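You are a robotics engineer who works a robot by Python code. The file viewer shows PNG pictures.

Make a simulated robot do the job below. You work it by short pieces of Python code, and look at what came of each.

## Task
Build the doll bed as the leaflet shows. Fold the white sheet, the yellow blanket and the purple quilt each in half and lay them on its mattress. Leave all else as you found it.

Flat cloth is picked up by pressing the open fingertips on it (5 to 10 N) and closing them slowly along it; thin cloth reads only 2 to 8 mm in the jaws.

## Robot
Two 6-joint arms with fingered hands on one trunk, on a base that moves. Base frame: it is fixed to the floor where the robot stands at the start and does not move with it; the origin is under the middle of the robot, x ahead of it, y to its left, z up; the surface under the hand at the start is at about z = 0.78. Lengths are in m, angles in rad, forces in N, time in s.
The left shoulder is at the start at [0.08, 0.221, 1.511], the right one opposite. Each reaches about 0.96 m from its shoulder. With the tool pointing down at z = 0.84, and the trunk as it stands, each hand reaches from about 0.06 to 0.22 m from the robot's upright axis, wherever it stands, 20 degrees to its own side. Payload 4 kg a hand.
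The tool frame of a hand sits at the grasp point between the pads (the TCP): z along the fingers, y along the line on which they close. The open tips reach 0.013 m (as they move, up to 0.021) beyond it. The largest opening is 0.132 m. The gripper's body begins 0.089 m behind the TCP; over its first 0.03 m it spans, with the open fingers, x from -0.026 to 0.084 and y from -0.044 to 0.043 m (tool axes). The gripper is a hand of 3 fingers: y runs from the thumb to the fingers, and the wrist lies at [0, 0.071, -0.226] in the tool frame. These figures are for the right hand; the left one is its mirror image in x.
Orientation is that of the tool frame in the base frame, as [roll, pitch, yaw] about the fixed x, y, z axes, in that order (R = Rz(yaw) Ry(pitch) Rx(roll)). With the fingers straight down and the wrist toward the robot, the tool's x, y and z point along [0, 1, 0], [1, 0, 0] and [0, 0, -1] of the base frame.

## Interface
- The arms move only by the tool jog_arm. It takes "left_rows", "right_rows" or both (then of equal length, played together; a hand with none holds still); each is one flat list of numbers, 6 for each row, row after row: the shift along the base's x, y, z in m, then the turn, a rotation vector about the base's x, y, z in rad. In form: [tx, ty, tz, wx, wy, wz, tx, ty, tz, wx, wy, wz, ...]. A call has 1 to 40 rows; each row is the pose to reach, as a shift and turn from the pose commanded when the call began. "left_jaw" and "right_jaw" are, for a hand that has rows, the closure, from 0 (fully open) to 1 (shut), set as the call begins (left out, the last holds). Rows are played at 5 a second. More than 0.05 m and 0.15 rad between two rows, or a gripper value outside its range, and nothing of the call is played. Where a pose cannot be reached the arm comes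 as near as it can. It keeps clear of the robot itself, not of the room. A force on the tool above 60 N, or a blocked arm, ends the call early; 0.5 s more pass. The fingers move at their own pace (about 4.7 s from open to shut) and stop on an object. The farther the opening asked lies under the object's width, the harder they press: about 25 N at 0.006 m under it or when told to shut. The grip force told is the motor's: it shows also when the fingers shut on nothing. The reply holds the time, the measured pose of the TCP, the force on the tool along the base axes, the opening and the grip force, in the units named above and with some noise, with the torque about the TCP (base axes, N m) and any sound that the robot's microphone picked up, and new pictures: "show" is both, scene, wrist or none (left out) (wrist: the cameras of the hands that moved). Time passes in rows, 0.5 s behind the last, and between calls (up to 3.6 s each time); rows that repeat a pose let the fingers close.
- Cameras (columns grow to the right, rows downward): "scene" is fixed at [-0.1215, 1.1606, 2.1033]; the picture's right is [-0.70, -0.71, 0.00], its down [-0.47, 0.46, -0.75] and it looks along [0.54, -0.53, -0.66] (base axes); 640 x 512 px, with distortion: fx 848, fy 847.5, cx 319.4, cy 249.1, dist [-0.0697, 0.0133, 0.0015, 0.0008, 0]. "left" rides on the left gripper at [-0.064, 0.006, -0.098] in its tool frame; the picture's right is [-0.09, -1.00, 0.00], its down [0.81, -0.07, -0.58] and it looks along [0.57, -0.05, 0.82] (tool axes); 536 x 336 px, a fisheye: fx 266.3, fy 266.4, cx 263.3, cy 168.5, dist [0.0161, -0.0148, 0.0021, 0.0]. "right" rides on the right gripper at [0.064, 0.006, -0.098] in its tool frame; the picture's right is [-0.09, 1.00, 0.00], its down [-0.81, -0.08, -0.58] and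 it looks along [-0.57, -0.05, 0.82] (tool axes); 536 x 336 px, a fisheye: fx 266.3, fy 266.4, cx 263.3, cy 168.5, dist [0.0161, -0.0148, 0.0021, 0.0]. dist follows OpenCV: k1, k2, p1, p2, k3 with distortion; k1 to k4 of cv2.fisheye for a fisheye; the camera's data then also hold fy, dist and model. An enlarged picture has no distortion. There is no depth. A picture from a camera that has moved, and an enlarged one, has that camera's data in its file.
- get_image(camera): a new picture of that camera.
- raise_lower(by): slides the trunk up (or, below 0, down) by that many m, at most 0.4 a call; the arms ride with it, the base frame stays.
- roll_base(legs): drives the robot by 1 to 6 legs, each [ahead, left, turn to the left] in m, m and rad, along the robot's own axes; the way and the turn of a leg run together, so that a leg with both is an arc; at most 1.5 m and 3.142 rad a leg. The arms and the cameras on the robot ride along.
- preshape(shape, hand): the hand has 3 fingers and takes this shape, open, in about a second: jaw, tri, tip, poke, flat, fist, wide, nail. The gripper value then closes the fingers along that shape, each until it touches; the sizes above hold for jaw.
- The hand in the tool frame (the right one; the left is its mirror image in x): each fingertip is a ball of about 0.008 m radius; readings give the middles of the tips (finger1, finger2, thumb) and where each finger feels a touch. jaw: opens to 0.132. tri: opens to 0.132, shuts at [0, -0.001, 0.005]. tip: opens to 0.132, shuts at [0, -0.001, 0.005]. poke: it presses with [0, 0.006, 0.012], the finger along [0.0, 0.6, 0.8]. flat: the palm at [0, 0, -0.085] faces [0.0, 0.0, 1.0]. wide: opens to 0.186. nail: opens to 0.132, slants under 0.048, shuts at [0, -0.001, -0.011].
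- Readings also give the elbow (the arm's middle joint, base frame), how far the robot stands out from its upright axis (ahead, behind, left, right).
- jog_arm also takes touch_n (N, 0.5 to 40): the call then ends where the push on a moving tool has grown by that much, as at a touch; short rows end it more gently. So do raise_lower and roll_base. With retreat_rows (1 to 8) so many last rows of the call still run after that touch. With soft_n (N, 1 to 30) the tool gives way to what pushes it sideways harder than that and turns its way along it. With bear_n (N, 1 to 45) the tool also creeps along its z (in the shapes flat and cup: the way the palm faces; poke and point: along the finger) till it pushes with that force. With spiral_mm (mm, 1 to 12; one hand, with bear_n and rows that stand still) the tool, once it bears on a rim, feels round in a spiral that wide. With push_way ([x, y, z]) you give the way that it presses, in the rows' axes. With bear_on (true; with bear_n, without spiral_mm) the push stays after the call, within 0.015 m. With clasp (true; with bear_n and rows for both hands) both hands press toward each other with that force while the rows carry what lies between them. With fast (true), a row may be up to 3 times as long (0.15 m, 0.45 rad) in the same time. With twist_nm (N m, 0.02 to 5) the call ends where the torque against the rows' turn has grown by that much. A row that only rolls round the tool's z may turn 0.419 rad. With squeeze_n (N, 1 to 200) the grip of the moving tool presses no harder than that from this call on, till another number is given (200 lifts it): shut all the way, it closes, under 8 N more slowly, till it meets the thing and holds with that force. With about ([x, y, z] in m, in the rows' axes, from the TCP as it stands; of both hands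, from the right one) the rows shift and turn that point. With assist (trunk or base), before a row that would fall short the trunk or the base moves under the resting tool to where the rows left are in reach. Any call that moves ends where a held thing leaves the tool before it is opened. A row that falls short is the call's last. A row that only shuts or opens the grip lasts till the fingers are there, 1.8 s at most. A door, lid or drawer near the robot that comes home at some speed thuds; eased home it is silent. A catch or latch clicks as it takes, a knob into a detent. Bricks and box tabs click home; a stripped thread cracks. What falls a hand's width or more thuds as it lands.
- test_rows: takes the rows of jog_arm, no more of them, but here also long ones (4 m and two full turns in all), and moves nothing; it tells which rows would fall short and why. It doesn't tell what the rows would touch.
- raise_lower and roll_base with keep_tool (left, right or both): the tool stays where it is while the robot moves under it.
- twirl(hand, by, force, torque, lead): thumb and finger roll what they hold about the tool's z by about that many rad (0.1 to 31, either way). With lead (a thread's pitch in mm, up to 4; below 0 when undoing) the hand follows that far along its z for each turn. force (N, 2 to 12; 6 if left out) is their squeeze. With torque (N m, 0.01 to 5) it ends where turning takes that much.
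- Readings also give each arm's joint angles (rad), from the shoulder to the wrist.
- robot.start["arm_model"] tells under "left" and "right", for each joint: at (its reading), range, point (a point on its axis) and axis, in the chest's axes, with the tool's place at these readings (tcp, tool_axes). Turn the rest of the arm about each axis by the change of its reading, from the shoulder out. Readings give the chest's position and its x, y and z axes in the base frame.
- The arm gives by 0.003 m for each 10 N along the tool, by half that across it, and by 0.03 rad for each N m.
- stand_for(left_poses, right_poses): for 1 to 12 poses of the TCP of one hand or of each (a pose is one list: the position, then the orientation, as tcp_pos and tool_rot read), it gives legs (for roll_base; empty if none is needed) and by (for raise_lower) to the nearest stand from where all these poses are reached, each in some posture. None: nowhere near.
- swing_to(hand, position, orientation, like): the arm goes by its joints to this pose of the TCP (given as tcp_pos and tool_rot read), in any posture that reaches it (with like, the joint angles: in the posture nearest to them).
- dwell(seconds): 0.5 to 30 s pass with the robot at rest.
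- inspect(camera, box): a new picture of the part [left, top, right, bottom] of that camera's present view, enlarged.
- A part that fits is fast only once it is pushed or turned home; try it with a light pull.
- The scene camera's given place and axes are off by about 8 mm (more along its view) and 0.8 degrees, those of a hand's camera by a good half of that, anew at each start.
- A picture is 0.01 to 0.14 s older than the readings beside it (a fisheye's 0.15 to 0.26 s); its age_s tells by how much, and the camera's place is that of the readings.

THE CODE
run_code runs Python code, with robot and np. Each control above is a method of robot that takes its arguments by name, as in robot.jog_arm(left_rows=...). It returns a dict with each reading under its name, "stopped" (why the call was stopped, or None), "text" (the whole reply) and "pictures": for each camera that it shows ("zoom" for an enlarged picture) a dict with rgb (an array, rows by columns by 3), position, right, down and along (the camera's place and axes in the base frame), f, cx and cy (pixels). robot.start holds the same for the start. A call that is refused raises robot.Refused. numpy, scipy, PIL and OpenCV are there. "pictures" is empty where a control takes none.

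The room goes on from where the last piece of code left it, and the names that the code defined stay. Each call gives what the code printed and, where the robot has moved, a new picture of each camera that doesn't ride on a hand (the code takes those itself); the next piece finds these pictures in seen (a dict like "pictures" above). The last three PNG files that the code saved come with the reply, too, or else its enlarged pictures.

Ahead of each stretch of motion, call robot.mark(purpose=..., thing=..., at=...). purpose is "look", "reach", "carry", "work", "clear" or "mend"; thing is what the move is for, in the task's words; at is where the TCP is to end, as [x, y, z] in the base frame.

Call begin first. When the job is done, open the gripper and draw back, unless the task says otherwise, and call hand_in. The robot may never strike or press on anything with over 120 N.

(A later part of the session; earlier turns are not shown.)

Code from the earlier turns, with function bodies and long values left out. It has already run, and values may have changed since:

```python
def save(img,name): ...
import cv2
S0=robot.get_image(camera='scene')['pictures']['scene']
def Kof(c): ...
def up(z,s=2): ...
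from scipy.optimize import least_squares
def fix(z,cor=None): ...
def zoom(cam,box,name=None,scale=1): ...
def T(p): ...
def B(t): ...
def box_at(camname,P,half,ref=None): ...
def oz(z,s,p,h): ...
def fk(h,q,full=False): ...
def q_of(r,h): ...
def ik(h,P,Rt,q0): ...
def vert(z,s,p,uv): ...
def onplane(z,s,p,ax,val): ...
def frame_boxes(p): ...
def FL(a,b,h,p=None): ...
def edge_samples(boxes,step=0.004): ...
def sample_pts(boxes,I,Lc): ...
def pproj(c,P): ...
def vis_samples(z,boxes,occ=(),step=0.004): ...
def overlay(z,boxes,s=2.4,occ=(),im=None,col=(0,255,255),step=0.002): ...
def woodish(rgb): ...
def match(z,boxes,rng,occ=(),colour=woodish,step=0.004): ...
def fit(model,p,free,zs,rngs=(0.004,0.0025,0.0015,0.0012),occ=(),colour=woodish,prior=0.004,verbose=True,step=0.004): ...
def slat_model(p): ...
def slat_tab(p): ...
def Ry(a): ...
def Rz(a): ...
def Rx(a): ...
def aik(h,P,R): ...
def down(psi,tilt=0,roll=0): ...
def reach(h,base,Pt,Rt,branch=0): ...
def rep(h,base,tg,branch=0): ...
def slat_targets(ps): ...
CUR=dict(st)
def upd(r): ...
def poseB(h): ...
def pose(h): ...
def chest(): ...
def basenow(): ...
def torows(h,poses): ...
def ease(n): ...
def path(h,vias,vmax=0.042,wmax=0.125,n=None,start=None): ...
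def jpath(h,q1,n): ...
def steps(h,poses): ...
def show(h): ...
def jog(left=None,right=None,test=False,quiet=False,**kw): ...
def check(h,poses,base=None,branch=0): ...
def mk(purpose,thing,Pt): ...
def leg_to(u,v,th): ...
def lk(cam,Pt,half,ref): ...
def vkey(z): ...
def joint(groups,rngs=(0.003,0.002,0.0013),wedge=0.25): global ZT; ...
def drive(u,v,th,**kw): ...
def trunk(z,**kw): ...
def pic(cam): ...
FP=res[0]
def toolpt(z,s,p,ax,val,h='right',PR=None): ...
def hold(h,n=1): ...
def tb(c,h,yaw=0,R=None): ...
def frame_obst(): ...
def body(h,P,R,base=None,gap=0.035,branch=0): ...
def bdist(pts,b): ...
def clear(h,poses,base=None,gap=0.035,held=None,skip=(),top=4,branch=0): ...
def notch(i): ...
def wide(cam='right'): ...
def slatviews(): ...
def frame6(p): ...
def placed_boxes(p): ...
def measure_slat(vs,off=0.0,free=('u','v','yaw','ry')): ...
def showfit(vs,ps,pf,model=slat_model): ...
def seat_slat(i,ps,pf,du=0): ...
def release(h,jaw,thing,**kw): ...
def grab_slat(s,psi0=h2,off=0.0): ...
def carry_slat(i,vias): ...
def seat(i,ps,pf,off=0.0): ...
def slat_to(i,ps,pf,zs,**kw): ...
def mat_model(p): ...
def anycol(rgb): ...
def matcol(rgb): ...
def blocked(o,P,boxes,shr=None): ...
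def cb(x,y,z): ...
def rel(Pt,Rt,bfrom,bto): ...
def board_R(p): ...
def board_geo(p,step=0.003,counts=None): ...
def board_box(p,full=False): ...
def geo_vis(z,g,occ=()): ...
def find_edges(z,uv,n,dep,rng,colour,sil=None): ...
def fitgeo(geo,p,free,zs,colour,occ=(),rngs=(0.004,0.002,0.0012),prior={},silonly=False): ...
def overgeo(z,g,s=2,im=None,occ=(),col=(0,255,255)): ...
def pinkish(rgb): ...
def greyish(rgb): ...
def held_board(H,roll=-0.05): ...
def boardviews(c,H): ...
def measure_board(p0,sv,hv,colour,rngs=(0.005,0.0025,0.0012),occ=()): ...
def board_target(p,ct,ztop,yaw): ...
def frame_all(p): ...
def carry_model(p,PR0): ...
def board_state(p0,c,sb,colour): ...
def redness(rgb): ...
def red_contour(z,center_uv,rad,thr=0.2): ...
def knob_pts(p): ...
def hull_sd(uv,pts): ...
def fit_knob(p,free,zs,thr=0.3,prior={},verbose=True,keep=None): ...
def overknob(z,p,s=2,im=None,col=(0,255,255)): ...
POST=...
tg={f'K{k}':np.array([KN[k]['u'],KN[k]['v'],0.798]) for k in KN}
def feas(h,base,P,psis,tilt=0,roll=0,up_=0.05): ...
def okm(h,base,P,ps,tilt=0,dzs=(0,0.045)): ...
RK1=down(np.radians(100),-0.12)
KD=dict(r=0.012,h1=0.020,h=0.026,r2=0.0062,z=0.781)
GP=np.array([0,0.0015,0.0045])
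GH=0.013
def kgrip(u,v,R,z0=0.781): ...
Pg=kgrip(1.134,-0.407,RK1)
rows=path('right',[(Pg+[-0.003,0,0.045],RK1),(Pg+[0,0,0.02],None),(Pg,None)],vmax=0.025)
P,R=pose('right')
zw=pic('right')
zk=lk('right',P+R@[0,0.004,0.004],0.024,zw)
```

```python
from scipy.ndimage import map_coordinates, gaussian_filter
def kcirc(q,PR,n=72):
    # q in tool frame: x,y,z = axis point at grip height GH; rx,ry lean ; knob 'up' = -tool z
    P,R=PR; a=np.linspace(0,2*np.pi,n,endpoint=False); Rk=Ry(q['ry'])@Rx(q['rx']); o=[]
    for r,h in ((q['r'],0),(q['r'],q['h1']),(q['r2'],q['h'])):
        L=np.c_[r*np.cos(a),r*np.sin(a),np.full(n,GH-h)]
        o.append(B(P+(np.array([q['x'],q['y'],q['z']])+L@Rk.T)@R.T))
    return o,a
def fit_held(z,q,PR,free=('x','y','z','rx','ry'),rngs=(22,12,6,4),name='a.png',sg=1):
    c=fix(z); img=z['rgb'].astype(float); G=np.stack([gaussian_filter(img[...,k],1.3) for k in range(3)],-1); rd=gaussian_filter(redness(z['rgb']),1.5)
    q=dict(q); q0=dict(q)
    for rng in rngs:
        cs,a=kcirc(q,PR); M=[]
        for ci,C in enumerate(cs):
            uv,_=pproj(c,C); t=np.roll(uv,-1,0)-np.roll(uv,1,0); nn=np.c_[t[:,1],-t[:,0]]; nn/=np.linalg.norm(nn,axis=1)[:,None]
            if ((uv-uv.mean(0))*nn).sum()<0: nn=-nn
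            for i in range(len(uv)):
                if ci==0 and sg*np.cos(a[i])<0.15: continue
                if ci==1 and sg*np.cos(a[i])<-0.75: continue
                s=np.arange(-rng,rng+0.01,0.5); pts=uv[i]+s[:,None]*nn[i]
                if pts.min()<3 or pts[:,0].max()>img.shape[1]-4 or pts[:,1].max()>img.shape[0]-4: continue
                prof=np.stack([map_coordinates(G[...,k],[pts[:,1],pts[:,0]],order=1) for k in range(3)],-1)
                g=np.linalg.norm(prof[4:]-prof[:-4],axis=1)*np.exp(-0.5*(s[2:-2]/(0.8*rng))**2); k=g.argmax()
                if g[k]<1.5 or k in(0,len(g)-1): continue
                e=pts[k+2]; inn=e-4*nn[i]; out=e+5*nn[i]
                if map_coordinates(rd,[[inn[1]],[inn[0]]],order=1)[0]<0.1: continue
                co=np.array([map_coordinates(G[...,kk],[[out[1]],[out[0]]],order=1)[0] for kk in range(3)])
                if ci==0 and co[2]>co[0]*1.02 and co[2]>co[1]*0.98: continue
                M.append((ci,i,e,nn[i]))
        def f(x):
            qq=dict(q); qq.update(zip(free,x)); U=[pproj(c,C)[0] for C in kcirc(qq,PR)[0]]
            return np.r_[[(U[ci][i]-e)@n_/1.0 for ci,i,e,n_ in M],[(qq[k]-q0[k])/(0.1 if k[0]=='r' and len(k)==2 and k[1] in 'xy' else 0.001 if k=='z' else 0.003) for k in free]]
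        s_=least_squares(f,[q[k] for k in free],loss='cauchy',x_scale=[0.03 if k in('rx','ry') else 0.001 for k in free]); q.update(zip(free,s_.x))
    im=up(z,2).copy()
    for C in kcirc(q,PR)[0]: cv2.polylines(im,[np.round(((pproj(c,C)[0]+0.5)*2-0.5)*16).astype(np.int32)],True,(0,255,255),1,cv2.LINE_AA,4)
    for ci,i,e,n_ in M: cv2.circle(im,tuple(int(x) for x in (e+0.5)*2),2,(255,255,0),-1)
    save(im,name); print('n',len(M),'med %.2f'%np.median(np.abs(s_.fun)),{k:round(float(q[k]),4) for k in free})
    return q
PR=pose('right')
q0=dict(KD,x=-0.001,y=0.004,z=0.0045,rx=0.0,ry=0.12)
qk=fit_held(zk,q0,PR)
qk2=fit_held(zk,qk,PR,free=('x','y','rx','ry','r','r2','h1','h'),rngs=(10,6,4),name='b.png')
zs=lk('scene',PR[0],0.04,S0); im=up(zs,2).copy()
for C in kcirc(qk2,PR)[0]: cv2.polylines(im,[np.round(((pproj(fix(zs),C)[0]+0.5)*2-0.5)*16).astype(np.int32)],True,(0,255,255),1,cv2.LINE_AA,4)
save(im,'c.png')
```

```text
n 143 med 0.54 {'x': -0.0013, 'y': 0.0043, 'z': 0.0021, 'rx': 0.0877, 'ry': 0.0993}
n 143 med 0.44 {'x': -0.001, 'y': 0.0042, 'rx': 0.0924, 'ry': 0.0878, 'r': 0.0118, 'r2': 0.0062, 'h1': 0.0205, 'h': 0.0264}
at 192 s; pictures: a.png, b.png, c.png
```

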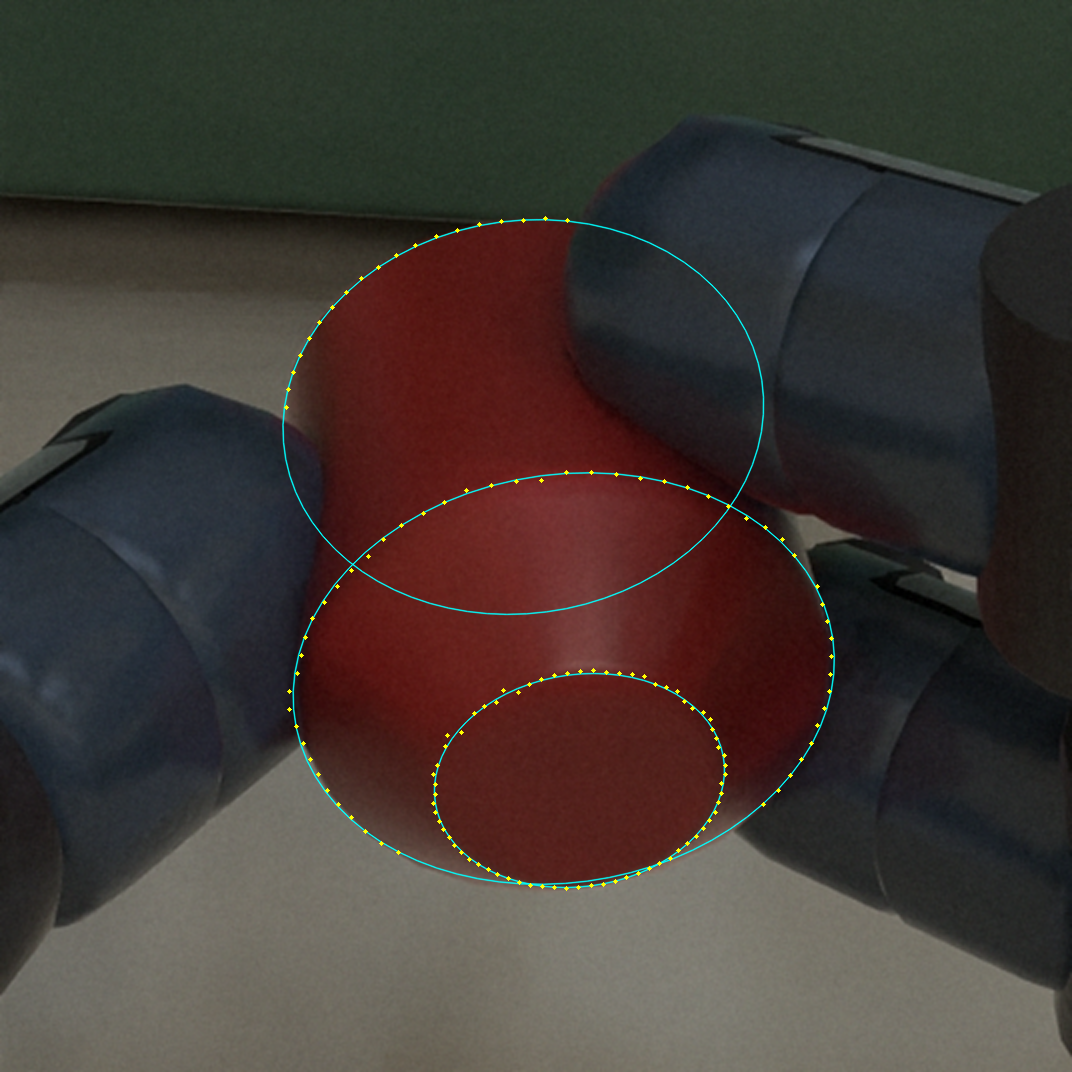

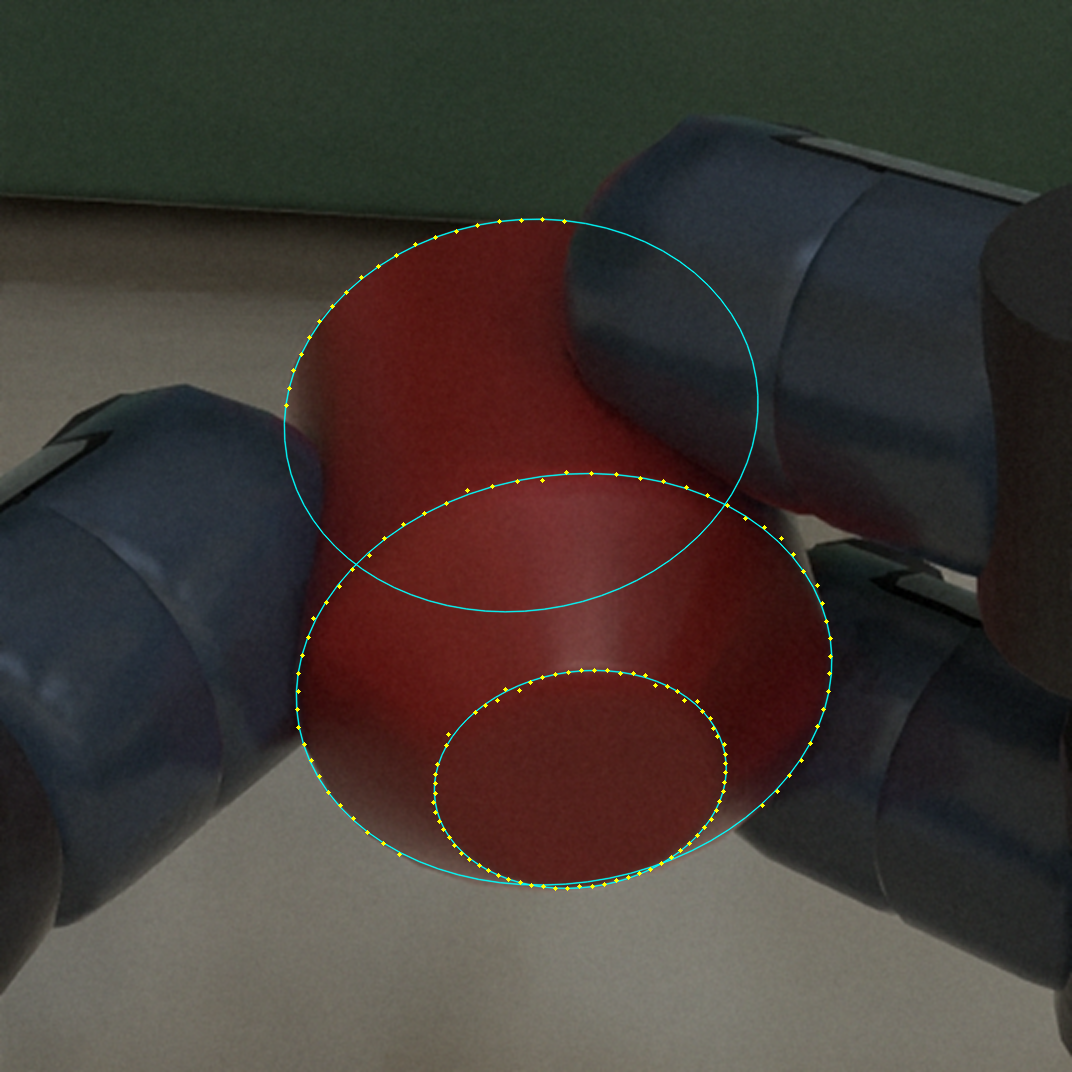

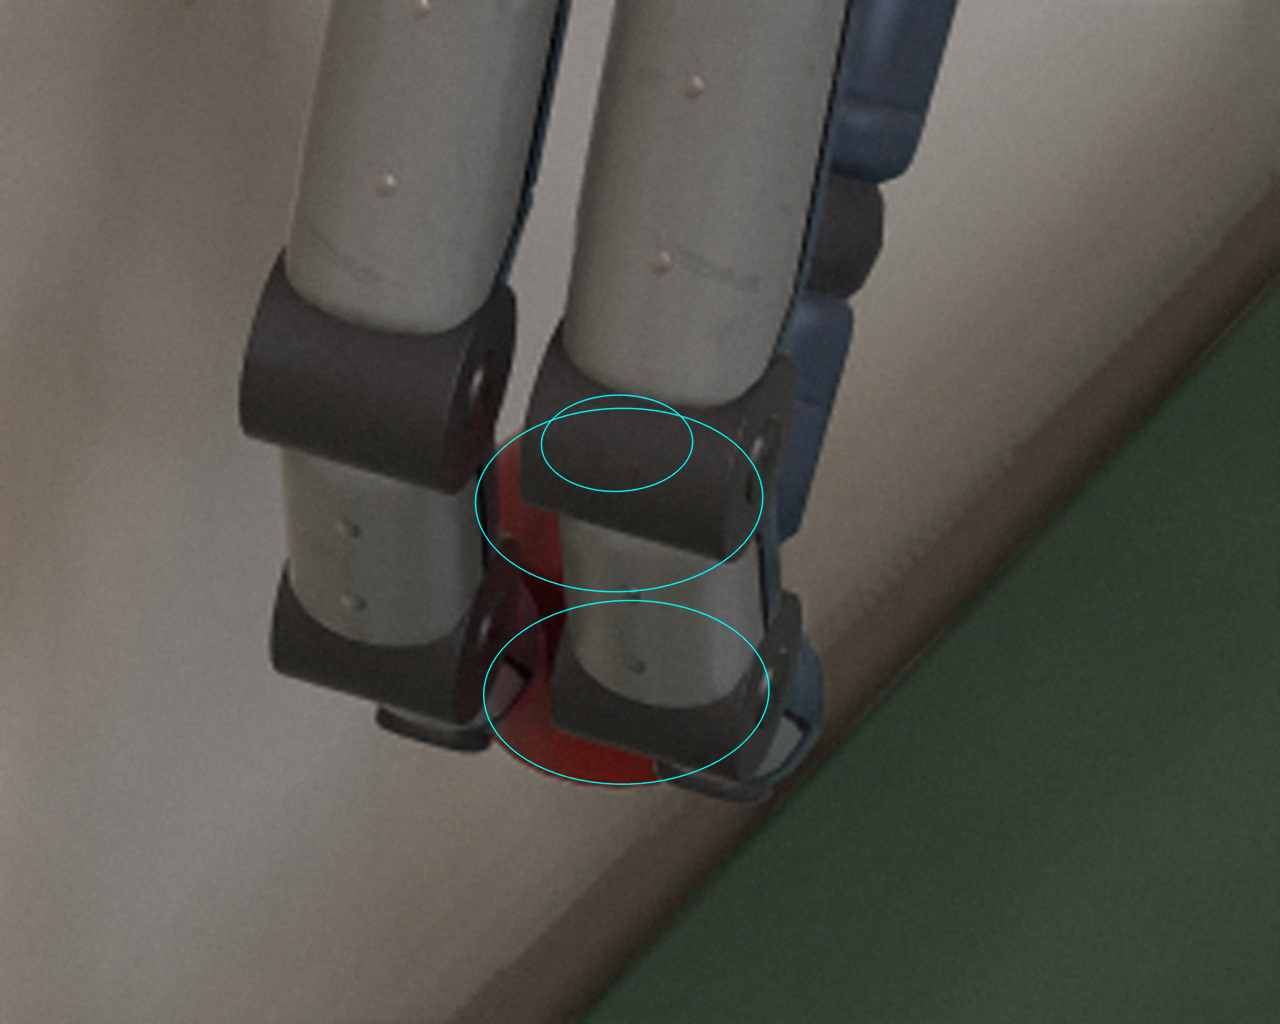

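```python
KD=dict(r=0.0119,h1=0.0206,h=0.0265,r2=0.0062)
qk=dict(KD,x=-0.0011,y=0.0042,z=0.0026,rx=0.09,ry=0.09)
def kbot(q):
    Rk=Ry(q['ry'])@Rx(q['rx']); return np.array([q['x'],q['y'],q['z']])+Rk@[0,0,GH],Rk
def kpose(q,post,psi,dz):
    b,Rk=kbot(q); R=down(psi)@Rk.T; return np.array(post)+[0,0,dz]-R@b,R
Pt,Rt=kpose(qk,POST['FR'],np.radians(80),0.018+0.03)
P,R=pose('right')
rows=path('right',[(P+[-0.06,-0.03,0.05],None),(Pt+[0.08,0.07,0.02],Rt),(Pt,Rt)])
assert check('right',rows+[kpose(qk,POST['FR'],np.radians(80),0)]); clear('right',rows+[kpose(qk,POST['FR'],np.radians(80),0)],gap=0.02,top=6)
mk('carry','red knob',Pt)
jog(right=rows)
zw=pic('right'); save(up(zw,2),'a.png')
zp=lk('right',POST['FR']+[0,0,0.01],0.05,zw); save(up(zp,2),'b.png')
```

```text
right rows 17 min margin 0.36 min elbow z 1.12
  clear: [('postFR', 'finger', -0.009, 16), ('foot', 'finger', 0.004, 16), ('wall', 'palm', 0.032, 0), ('wall', 'finger', 0.042, 0), ('wall', 'wrist', 0.042, 0), ('wall', 'fore', 0.051, 0)]
right_touch: [[0.0076, 0.0096, 0.005], [-0.0076, 0.0137, 0.0034], [0.0, -0.0074, 0.0029]] | right joints allow a turn about the tool's z of: [1.571, -0.349]
right t=196.2 P [ 0.7434 -0.7542  0.9681] psi 1.4000 roll/tilt [-0.0872 -0.0893] F [0.3 0.6 0.8] M [-0.1   0.04  0.  ] gap 0.0154 grip 24.8
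at 196 s; pictures: scene, a.png, b.png
```

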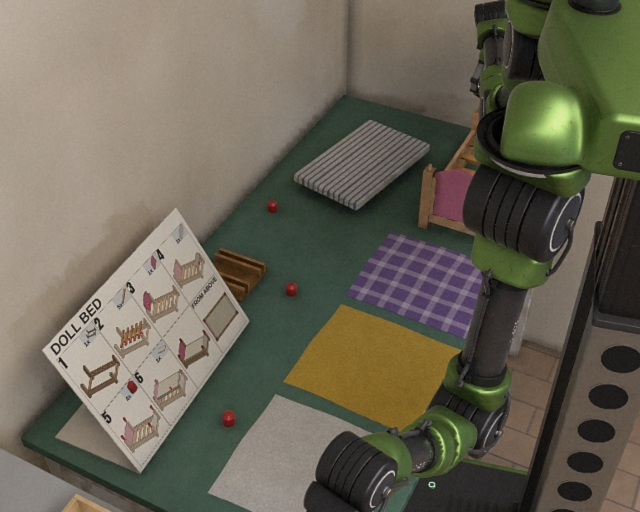

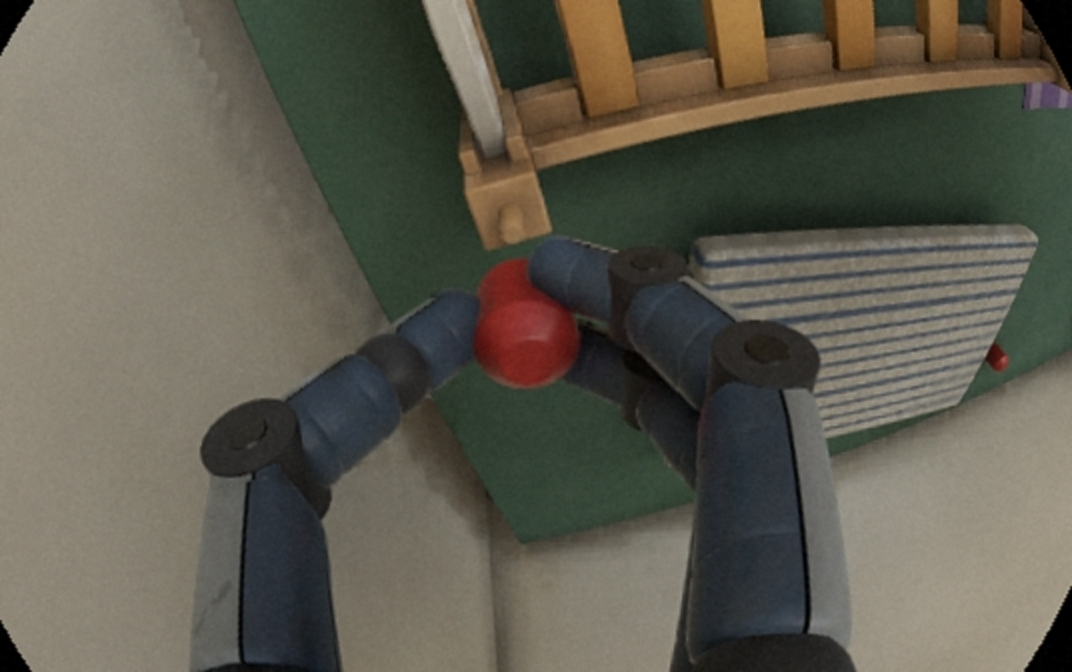

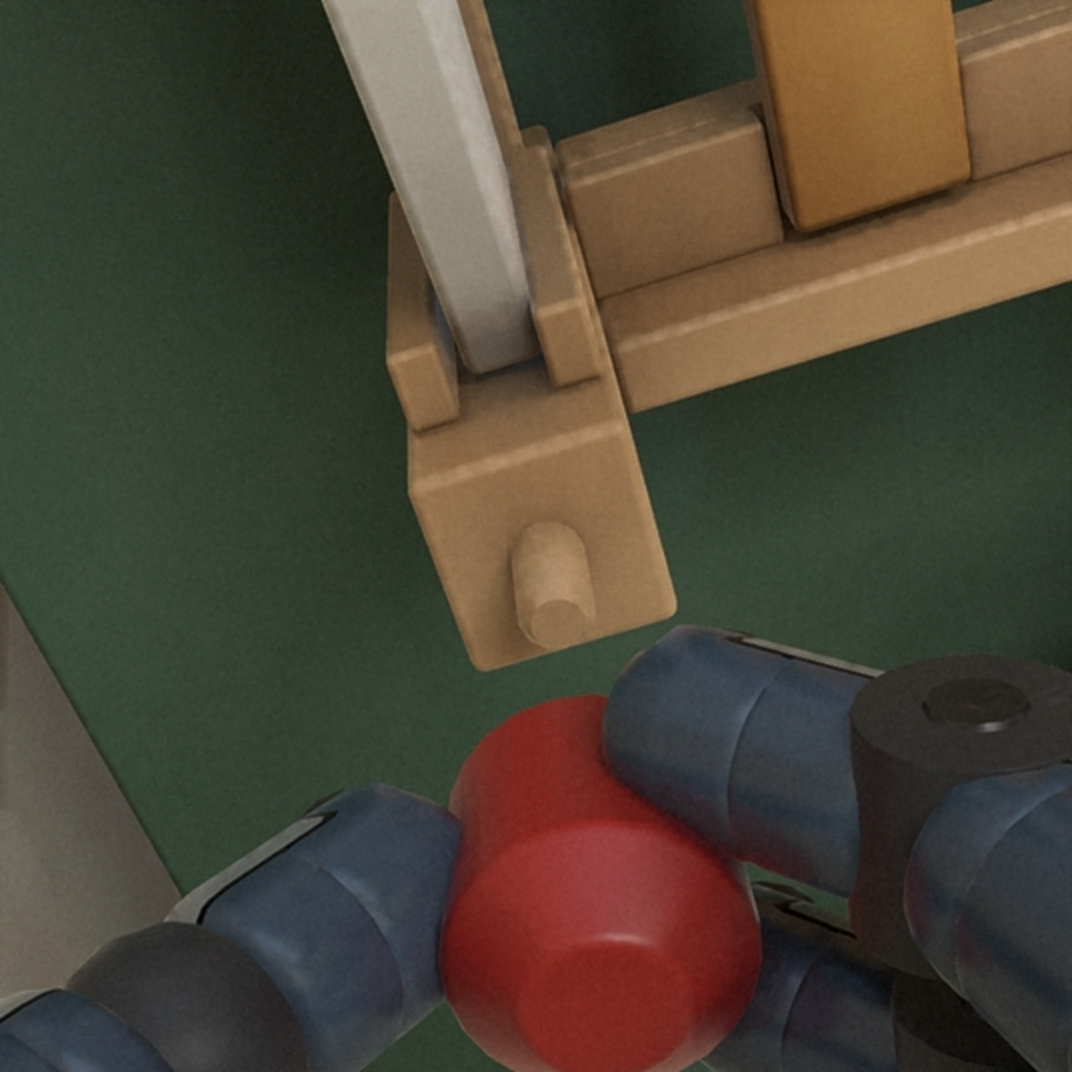

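```python
def measure_post(name,show_=True,h='right'):
    global qk
    zw=pic(h); PR=pose(h); P,R=PR
    zk=lk(h,P+R@[0,0.004,0.004],0.024,zw); qk=fit_held(zk,qk,PR,rngs=(12,6,4),name='a.png')
    zp=lk(h,POST[name]+[0,0,-0.005],0.035,zw)
    p=fit(frame_boxes,FP,['u','v'],[zp],rngs=(0.0025,0.0015,0.001),step=0.002)
    a,b={'NL':(-1,1),'FL':(1,1),'NR':(-1,-1),'FR':(1,-1)}[name]
    Pn=T(FL(a*0.110,b*0.180,FP['hL' if b>0 else 'hR'],p))
    im=overlay(zp,frame_boxes(p),s=2)
    an=np.linspace(0,2*np.pi,40)
    for r,hh in ((0.004,0),(0.004,0.0155),(0.0025,0.018)):
        C=B(Pn+np.c_[r*np.cos(an),r*np.sin(an),np.full(40,hh)])
        cv2.polylines(im,[np.round(((pproj(fix(zp),C)[0]+0.5)*2-0.5)*16).astype(np.int32)],True,(255,0,0),1,cv2.LINE_AA,4)
    save(im,'b.png')
    bt,Rk=kbot(qk); print('post',np.round(Pn,4),'d',np.round(Pn-POST[name],4),'knob bottom',np.round(P+R@bt,4),'axis',np.round(R@Rk@[0,0,1],3))
    return Pn
Pn=measure_post('FR')
```

```text
n 145 med 0.44 {'x': -0.0012, 'y': 0.0039, 'z': 0.002, 'rx': 0.0539, 'ry': -0.0068}
n [234] med 0.55 {'u': 0.6348, 'v': -0.5702}
post [ 0.7461 -0.7494  0.9038] d [0.001  0.0008 0.    ] knob bottom [ 0.7467 -0.7502  0.9537] axis [ 0.1    0.016 -0.995]
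at 196 s; pictures: a.png, b.png
```

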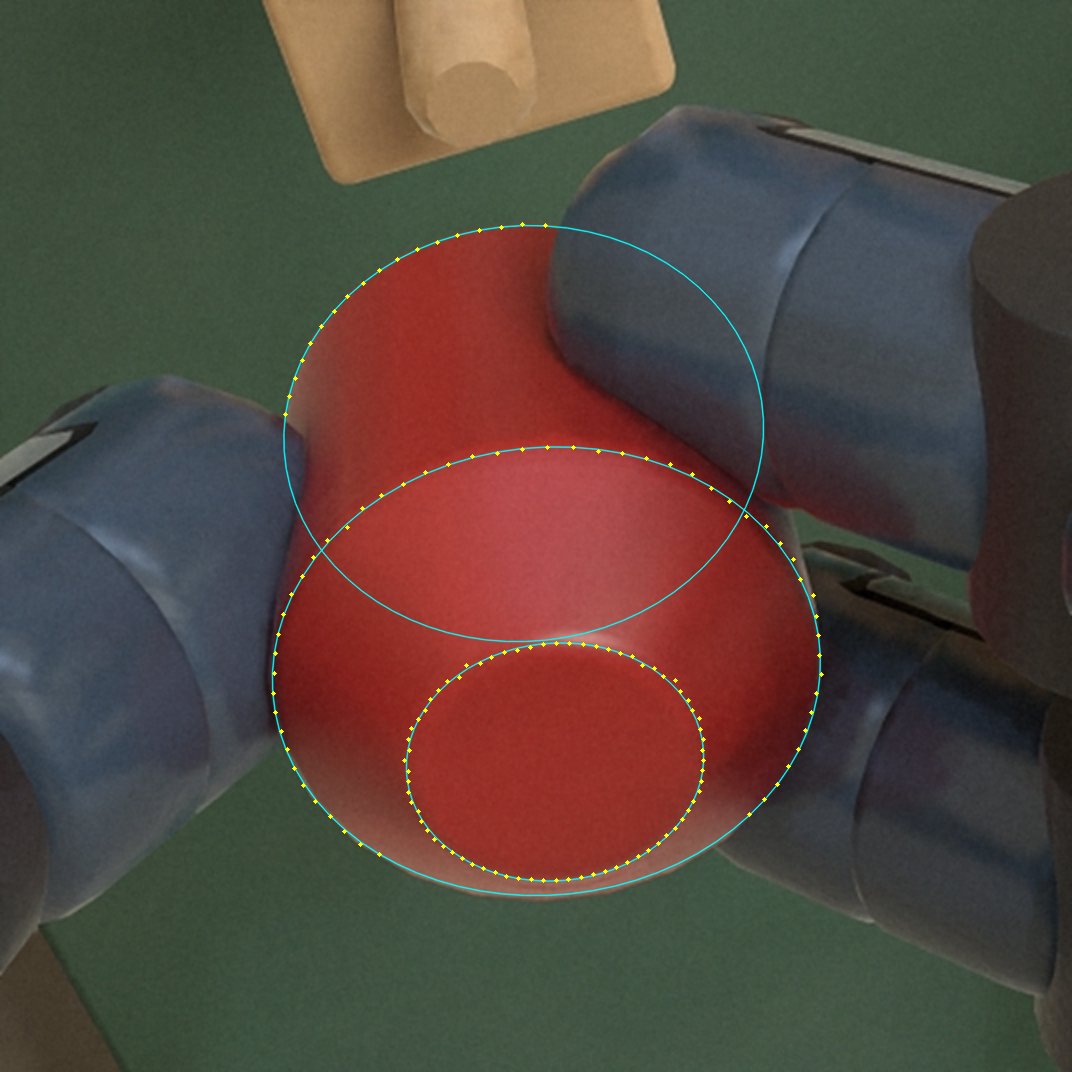

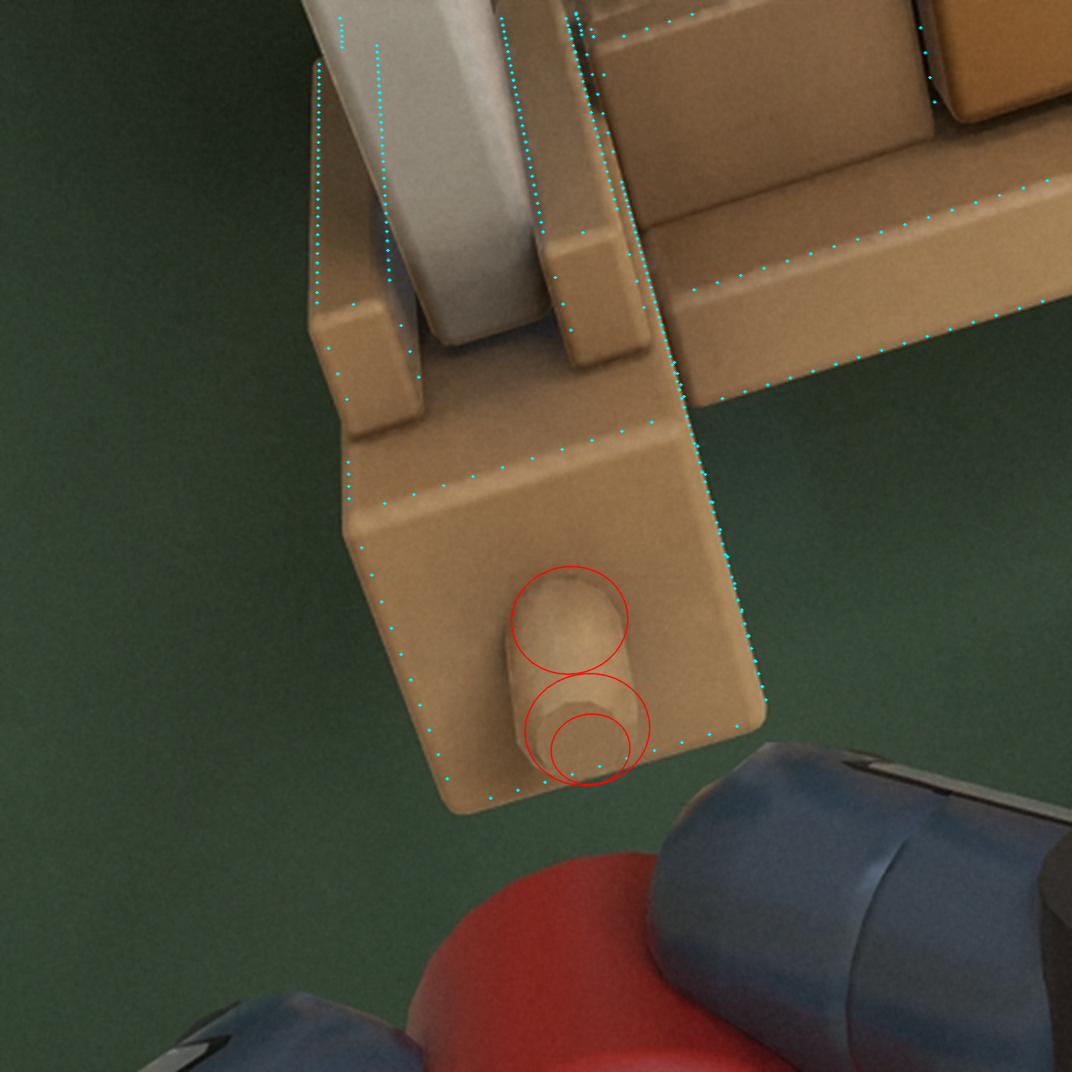

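```python
Pn=np.array([0.7465,-0.7498,0.9038]); ps=np.radians(80)
qk['z']=0.0024
P1,R1=kpose(qk,Pn,ps,0.026); P2,_=kpose(qk,Pn,ps,0.0)
rows=path('right',[(P1,R1)],vmax=0.012,wmax=0.05)
rows+= [(kpose(qk,Pn,ps,d)[0],R1) for d in np.arange(0.023,-0.0011,-0.003)]
assert check('right',rows)
mk('work','red knob',P2)
jog(right=rows,touch_n=4)
P,R=pose('right'); print('knob bottom',np.round(P+R@kbot(qk)[0]-Pn,4))
zw=pic('right'); save(up(lk('right',POST['FR']+[0,0,0.01],0.04,zw),2),'a.png')
```

```text
right rows 14 min margin 0.50 min elbow z 1.14
right_touch: [[0.0087, 0.0084, 0.004], [-0.0086, 0.0102, 0.003], [-0.0001, -0.0094, 0.0039]] | right joints allow a turn about the tool's z of: [1.047, -0.349]
right t=199.5 P [ 0.7445 -0.7533  0.919 ] psi 1.3949 roll/tilt [-0.0546  0.005 ] F [-1.5  0.8  2.5] M [-0.14  0.03  0.02] gap 0.0147 grip 25.5
knob bottom [-0.0001  0.0003  0.    ]
at 200 s; pictures: scene, a.png
```

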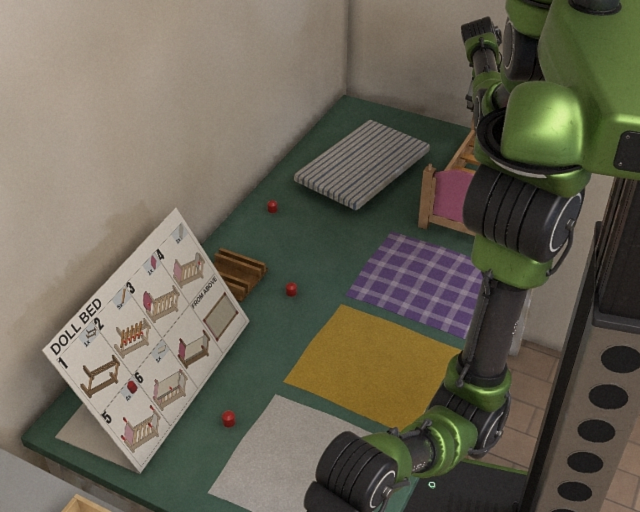

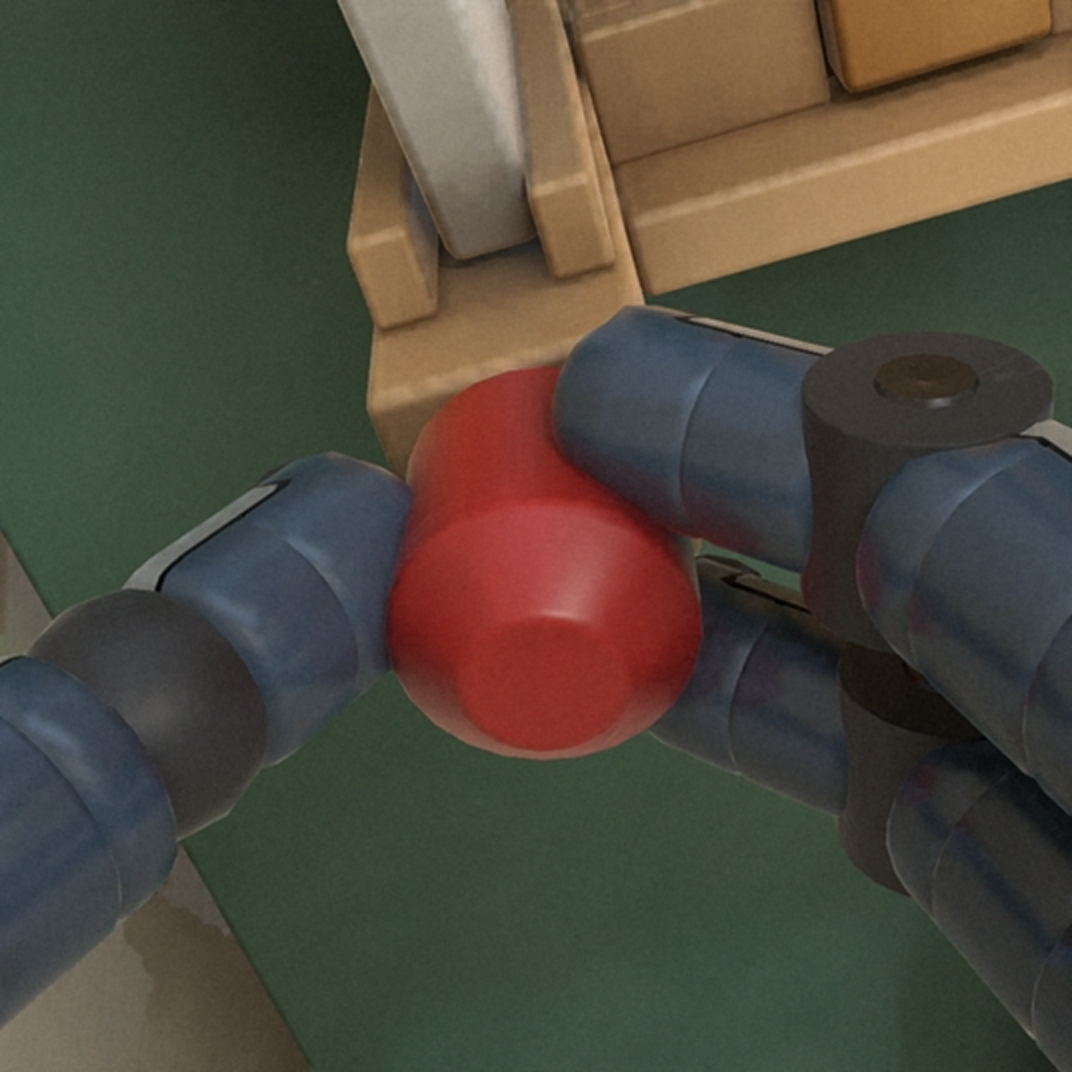

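```python
z0=pose('right')[0][2]
r=jog(right=hold('right',5),bear_n=14)
P,R=pose('right'); print('dz',P[2]-z0)
qk0=dict(qk); Pn2=measure_post('FR')
```

```text
left_mean force: [-0.87, 0.04, -5.74] | right_mean force: [-0.99, 1.27, 8.55] | right_touch: [[0.0074, 0.0091, 0.0057], [-0.0083, 0.0119, 0.0023], [0.0, -0.0088, 0.0037]] | right joints allow a turn about the tool's z of: [1.047, -0.349]
right t=201.0 P [ 0.7446 -0.7529  0.9163] psi 1.3941 roll/tilt [-0.0526  0.003 ] F [-0.4  2.1 11.8] M [-0.08  0.02  0.  ] gap 0.015 grip 24.9
dz -0.0027000000000000357
n 89 med 1.10 {'x': -0.0023, 'y': 0.003, 'z': 0.0031, 'rx': 0.097, 'ry': -0.055}
n [170] med 0.42 {'u': 0.634, 'v': -0.571}
post [ 0.7453 -0.7502  0.9038] d [0.0002 0.     0.    ] knob bottom [ 0.748  -0.7508  0.9004] axis [ 0.043 -0.053 -0.998]
at 201 s; pictures: scene, a.png, b.png
```

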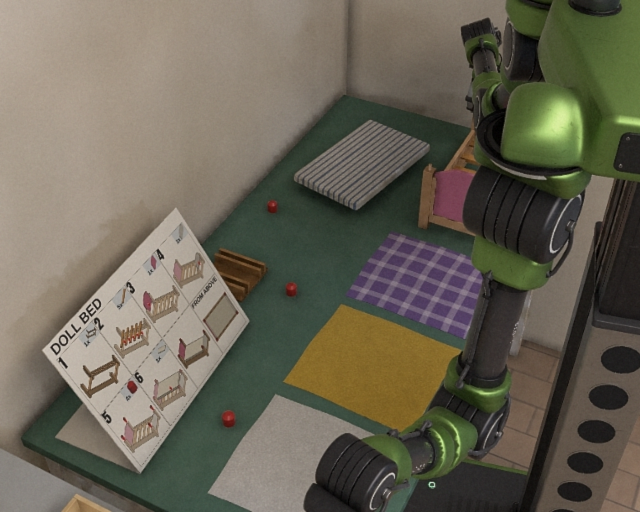

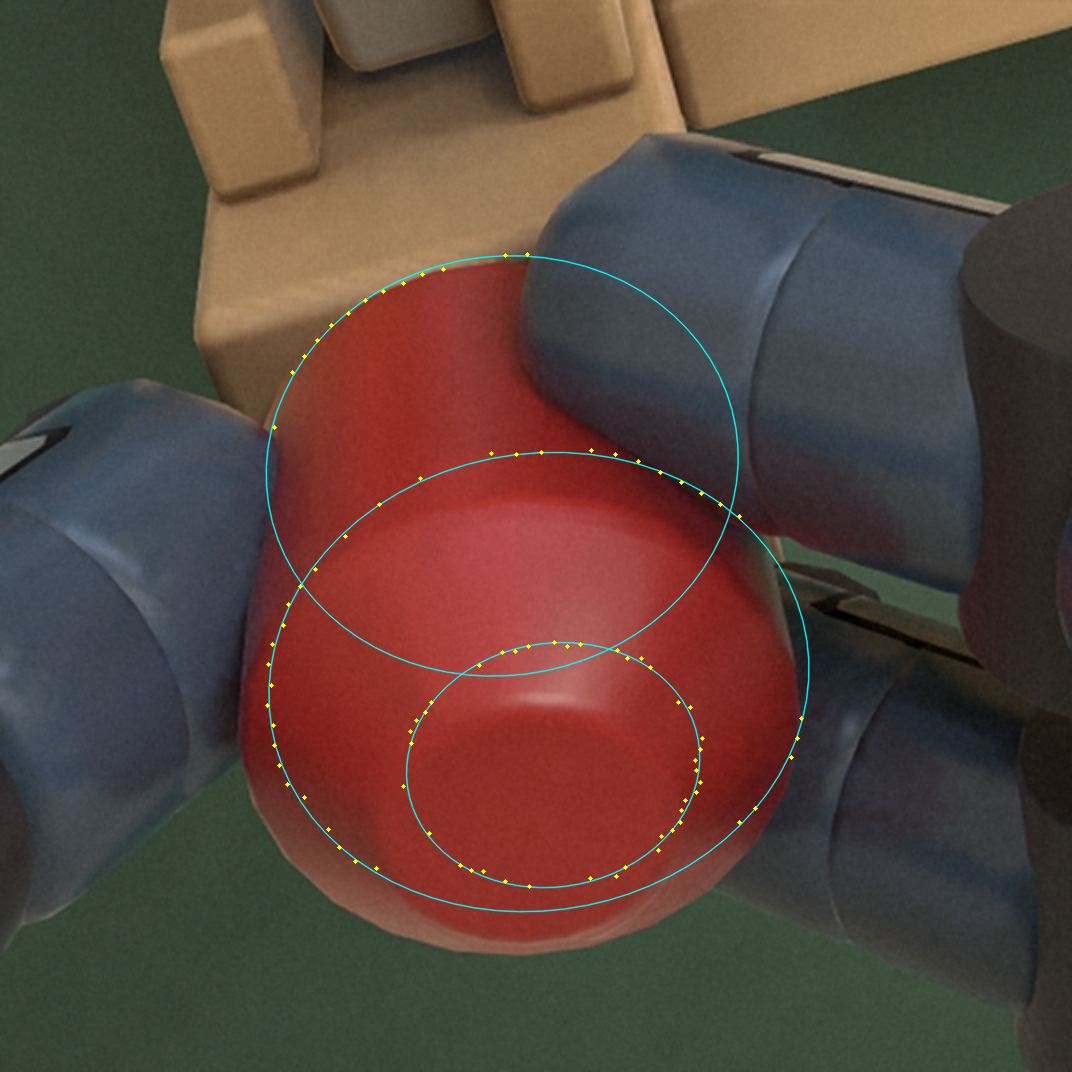

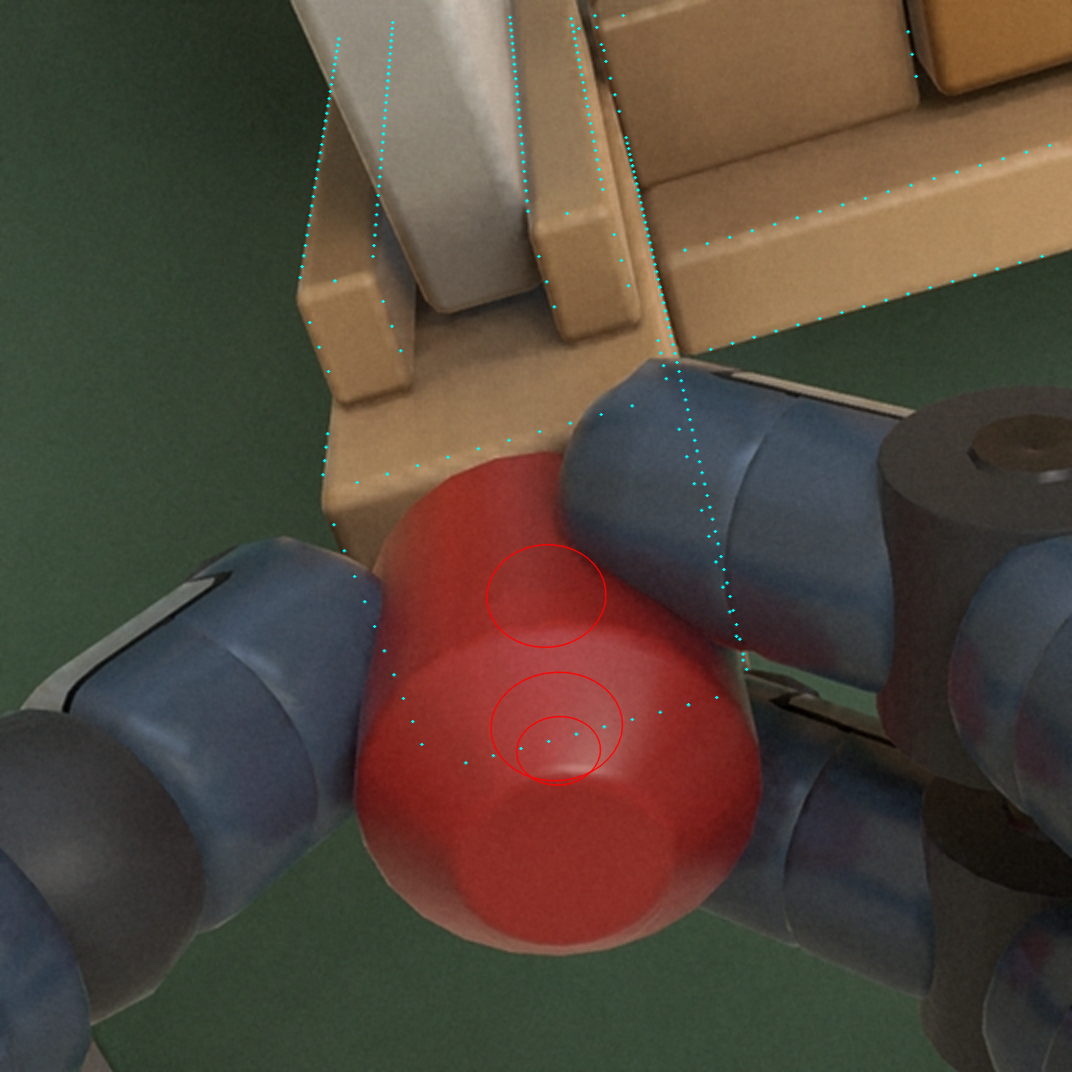

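```python
zw=pic('right'); PR=pose('right'); P,R=PR
zk=lk('right',P+R@[0,0.004,0.004],0.024,zw)
q=dict(qk0); q.update(z=-0.0005,y=0.0025,x=-0.0015)
q=fit_held(zk,q,PR,rngs=(22,12,6,4,4))
bt,Rk=kbot(q); print(np.round(P+R@bt,4),np.round(R@Rk@[0,0,1],3)); show('right')
```

```text
n 142 med 0.49 {'x': -0.0007, 'y': 0.0027, 'z': -0.0016, 'rx': 0.0491, 'ry': 0.0028}
[ 0.7457 -0.7504  0.905 ] [-0.005  0.004 -1.   ]
right t=201.0 P [ 0.7446 -0.7529  0.9163] psi 1.3941 roll/tilt [-0.0526  0.003 ] F [-0.4  2.1 11.8] M [-0.08  0.02  0.  ] gap 0.015 grip 24.9
at 201 s; pictures: a.png
```

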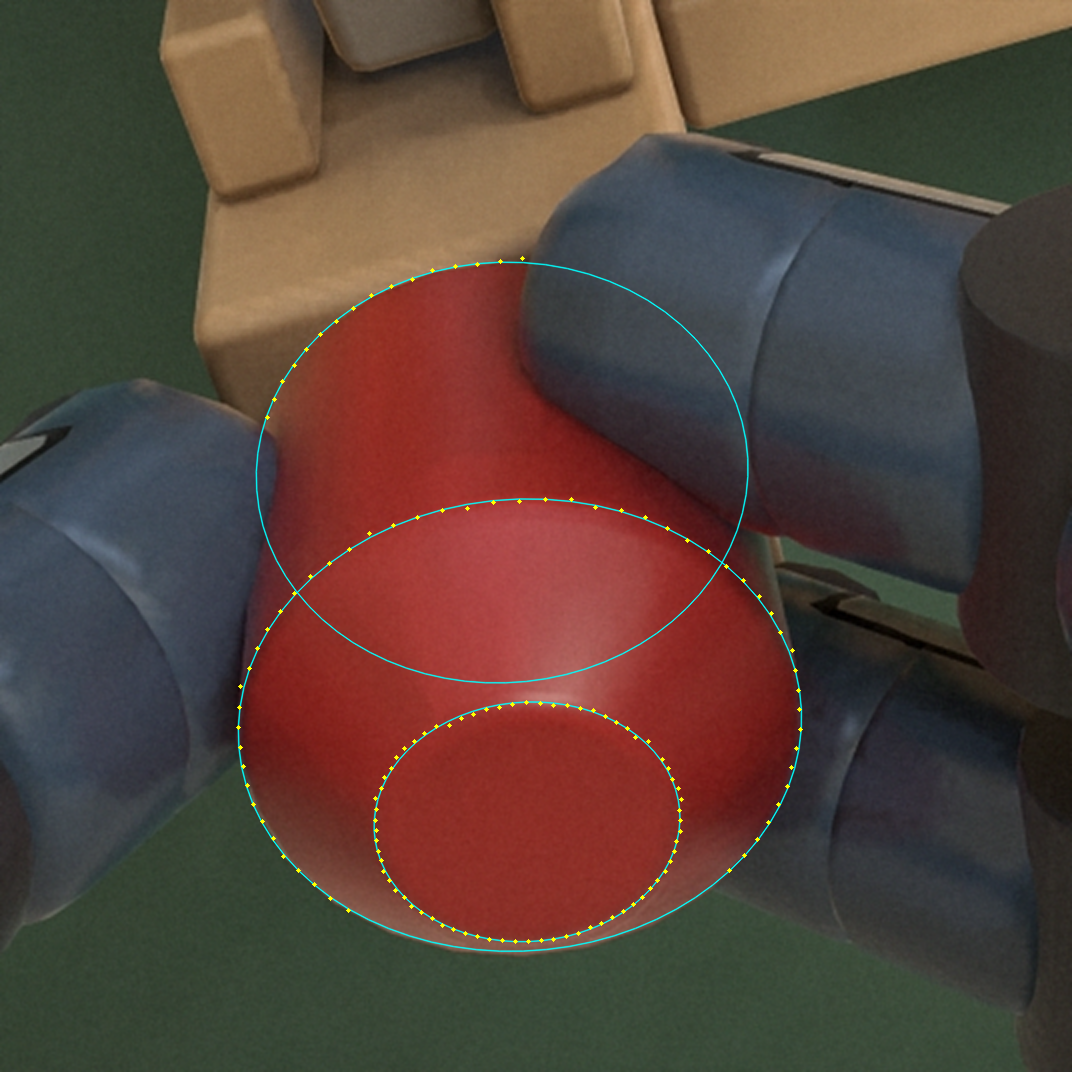

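```python
P,R=pose('right'); zb=lk('right',POST['FR']+[0,0,0.0],0.035,zw); box0=box_at('right',B(POST['FR']),0.035,zw)
mk('work','red knob',P+[0,0,0.004])
r=jog(right=[(P+[0,0,0.0035],R),(P+[0,0,0.007],R),(P+[0,0,0.007],R)])
za=zoom('right',box0)
save(np.hstack([up(zb,1.4),up(za,1.4)]),'a.png'); print(pose('right')[0]-P)
```

```text
right_touch: [[0.0078, 0.0093, 0.0037], [-0.0081, 0.011, 0.0026], [-0.0003, -0.0093, 0.0045]] | right joints allow a turn about the tool's z of: [1.047, -0.349]
right t=201.8 P [ 0.7442 -0.7523  0.9168] psi 1.3939 roll/tilt [-0.0536  0.005 ] F [-1.   2.2  3.4] M [-0.14  0.02  0.03] gap 0.015 grip 24.7
[-0.0005  0.0006  0.0005]
at 202 s; pictures: scene, a.png
```

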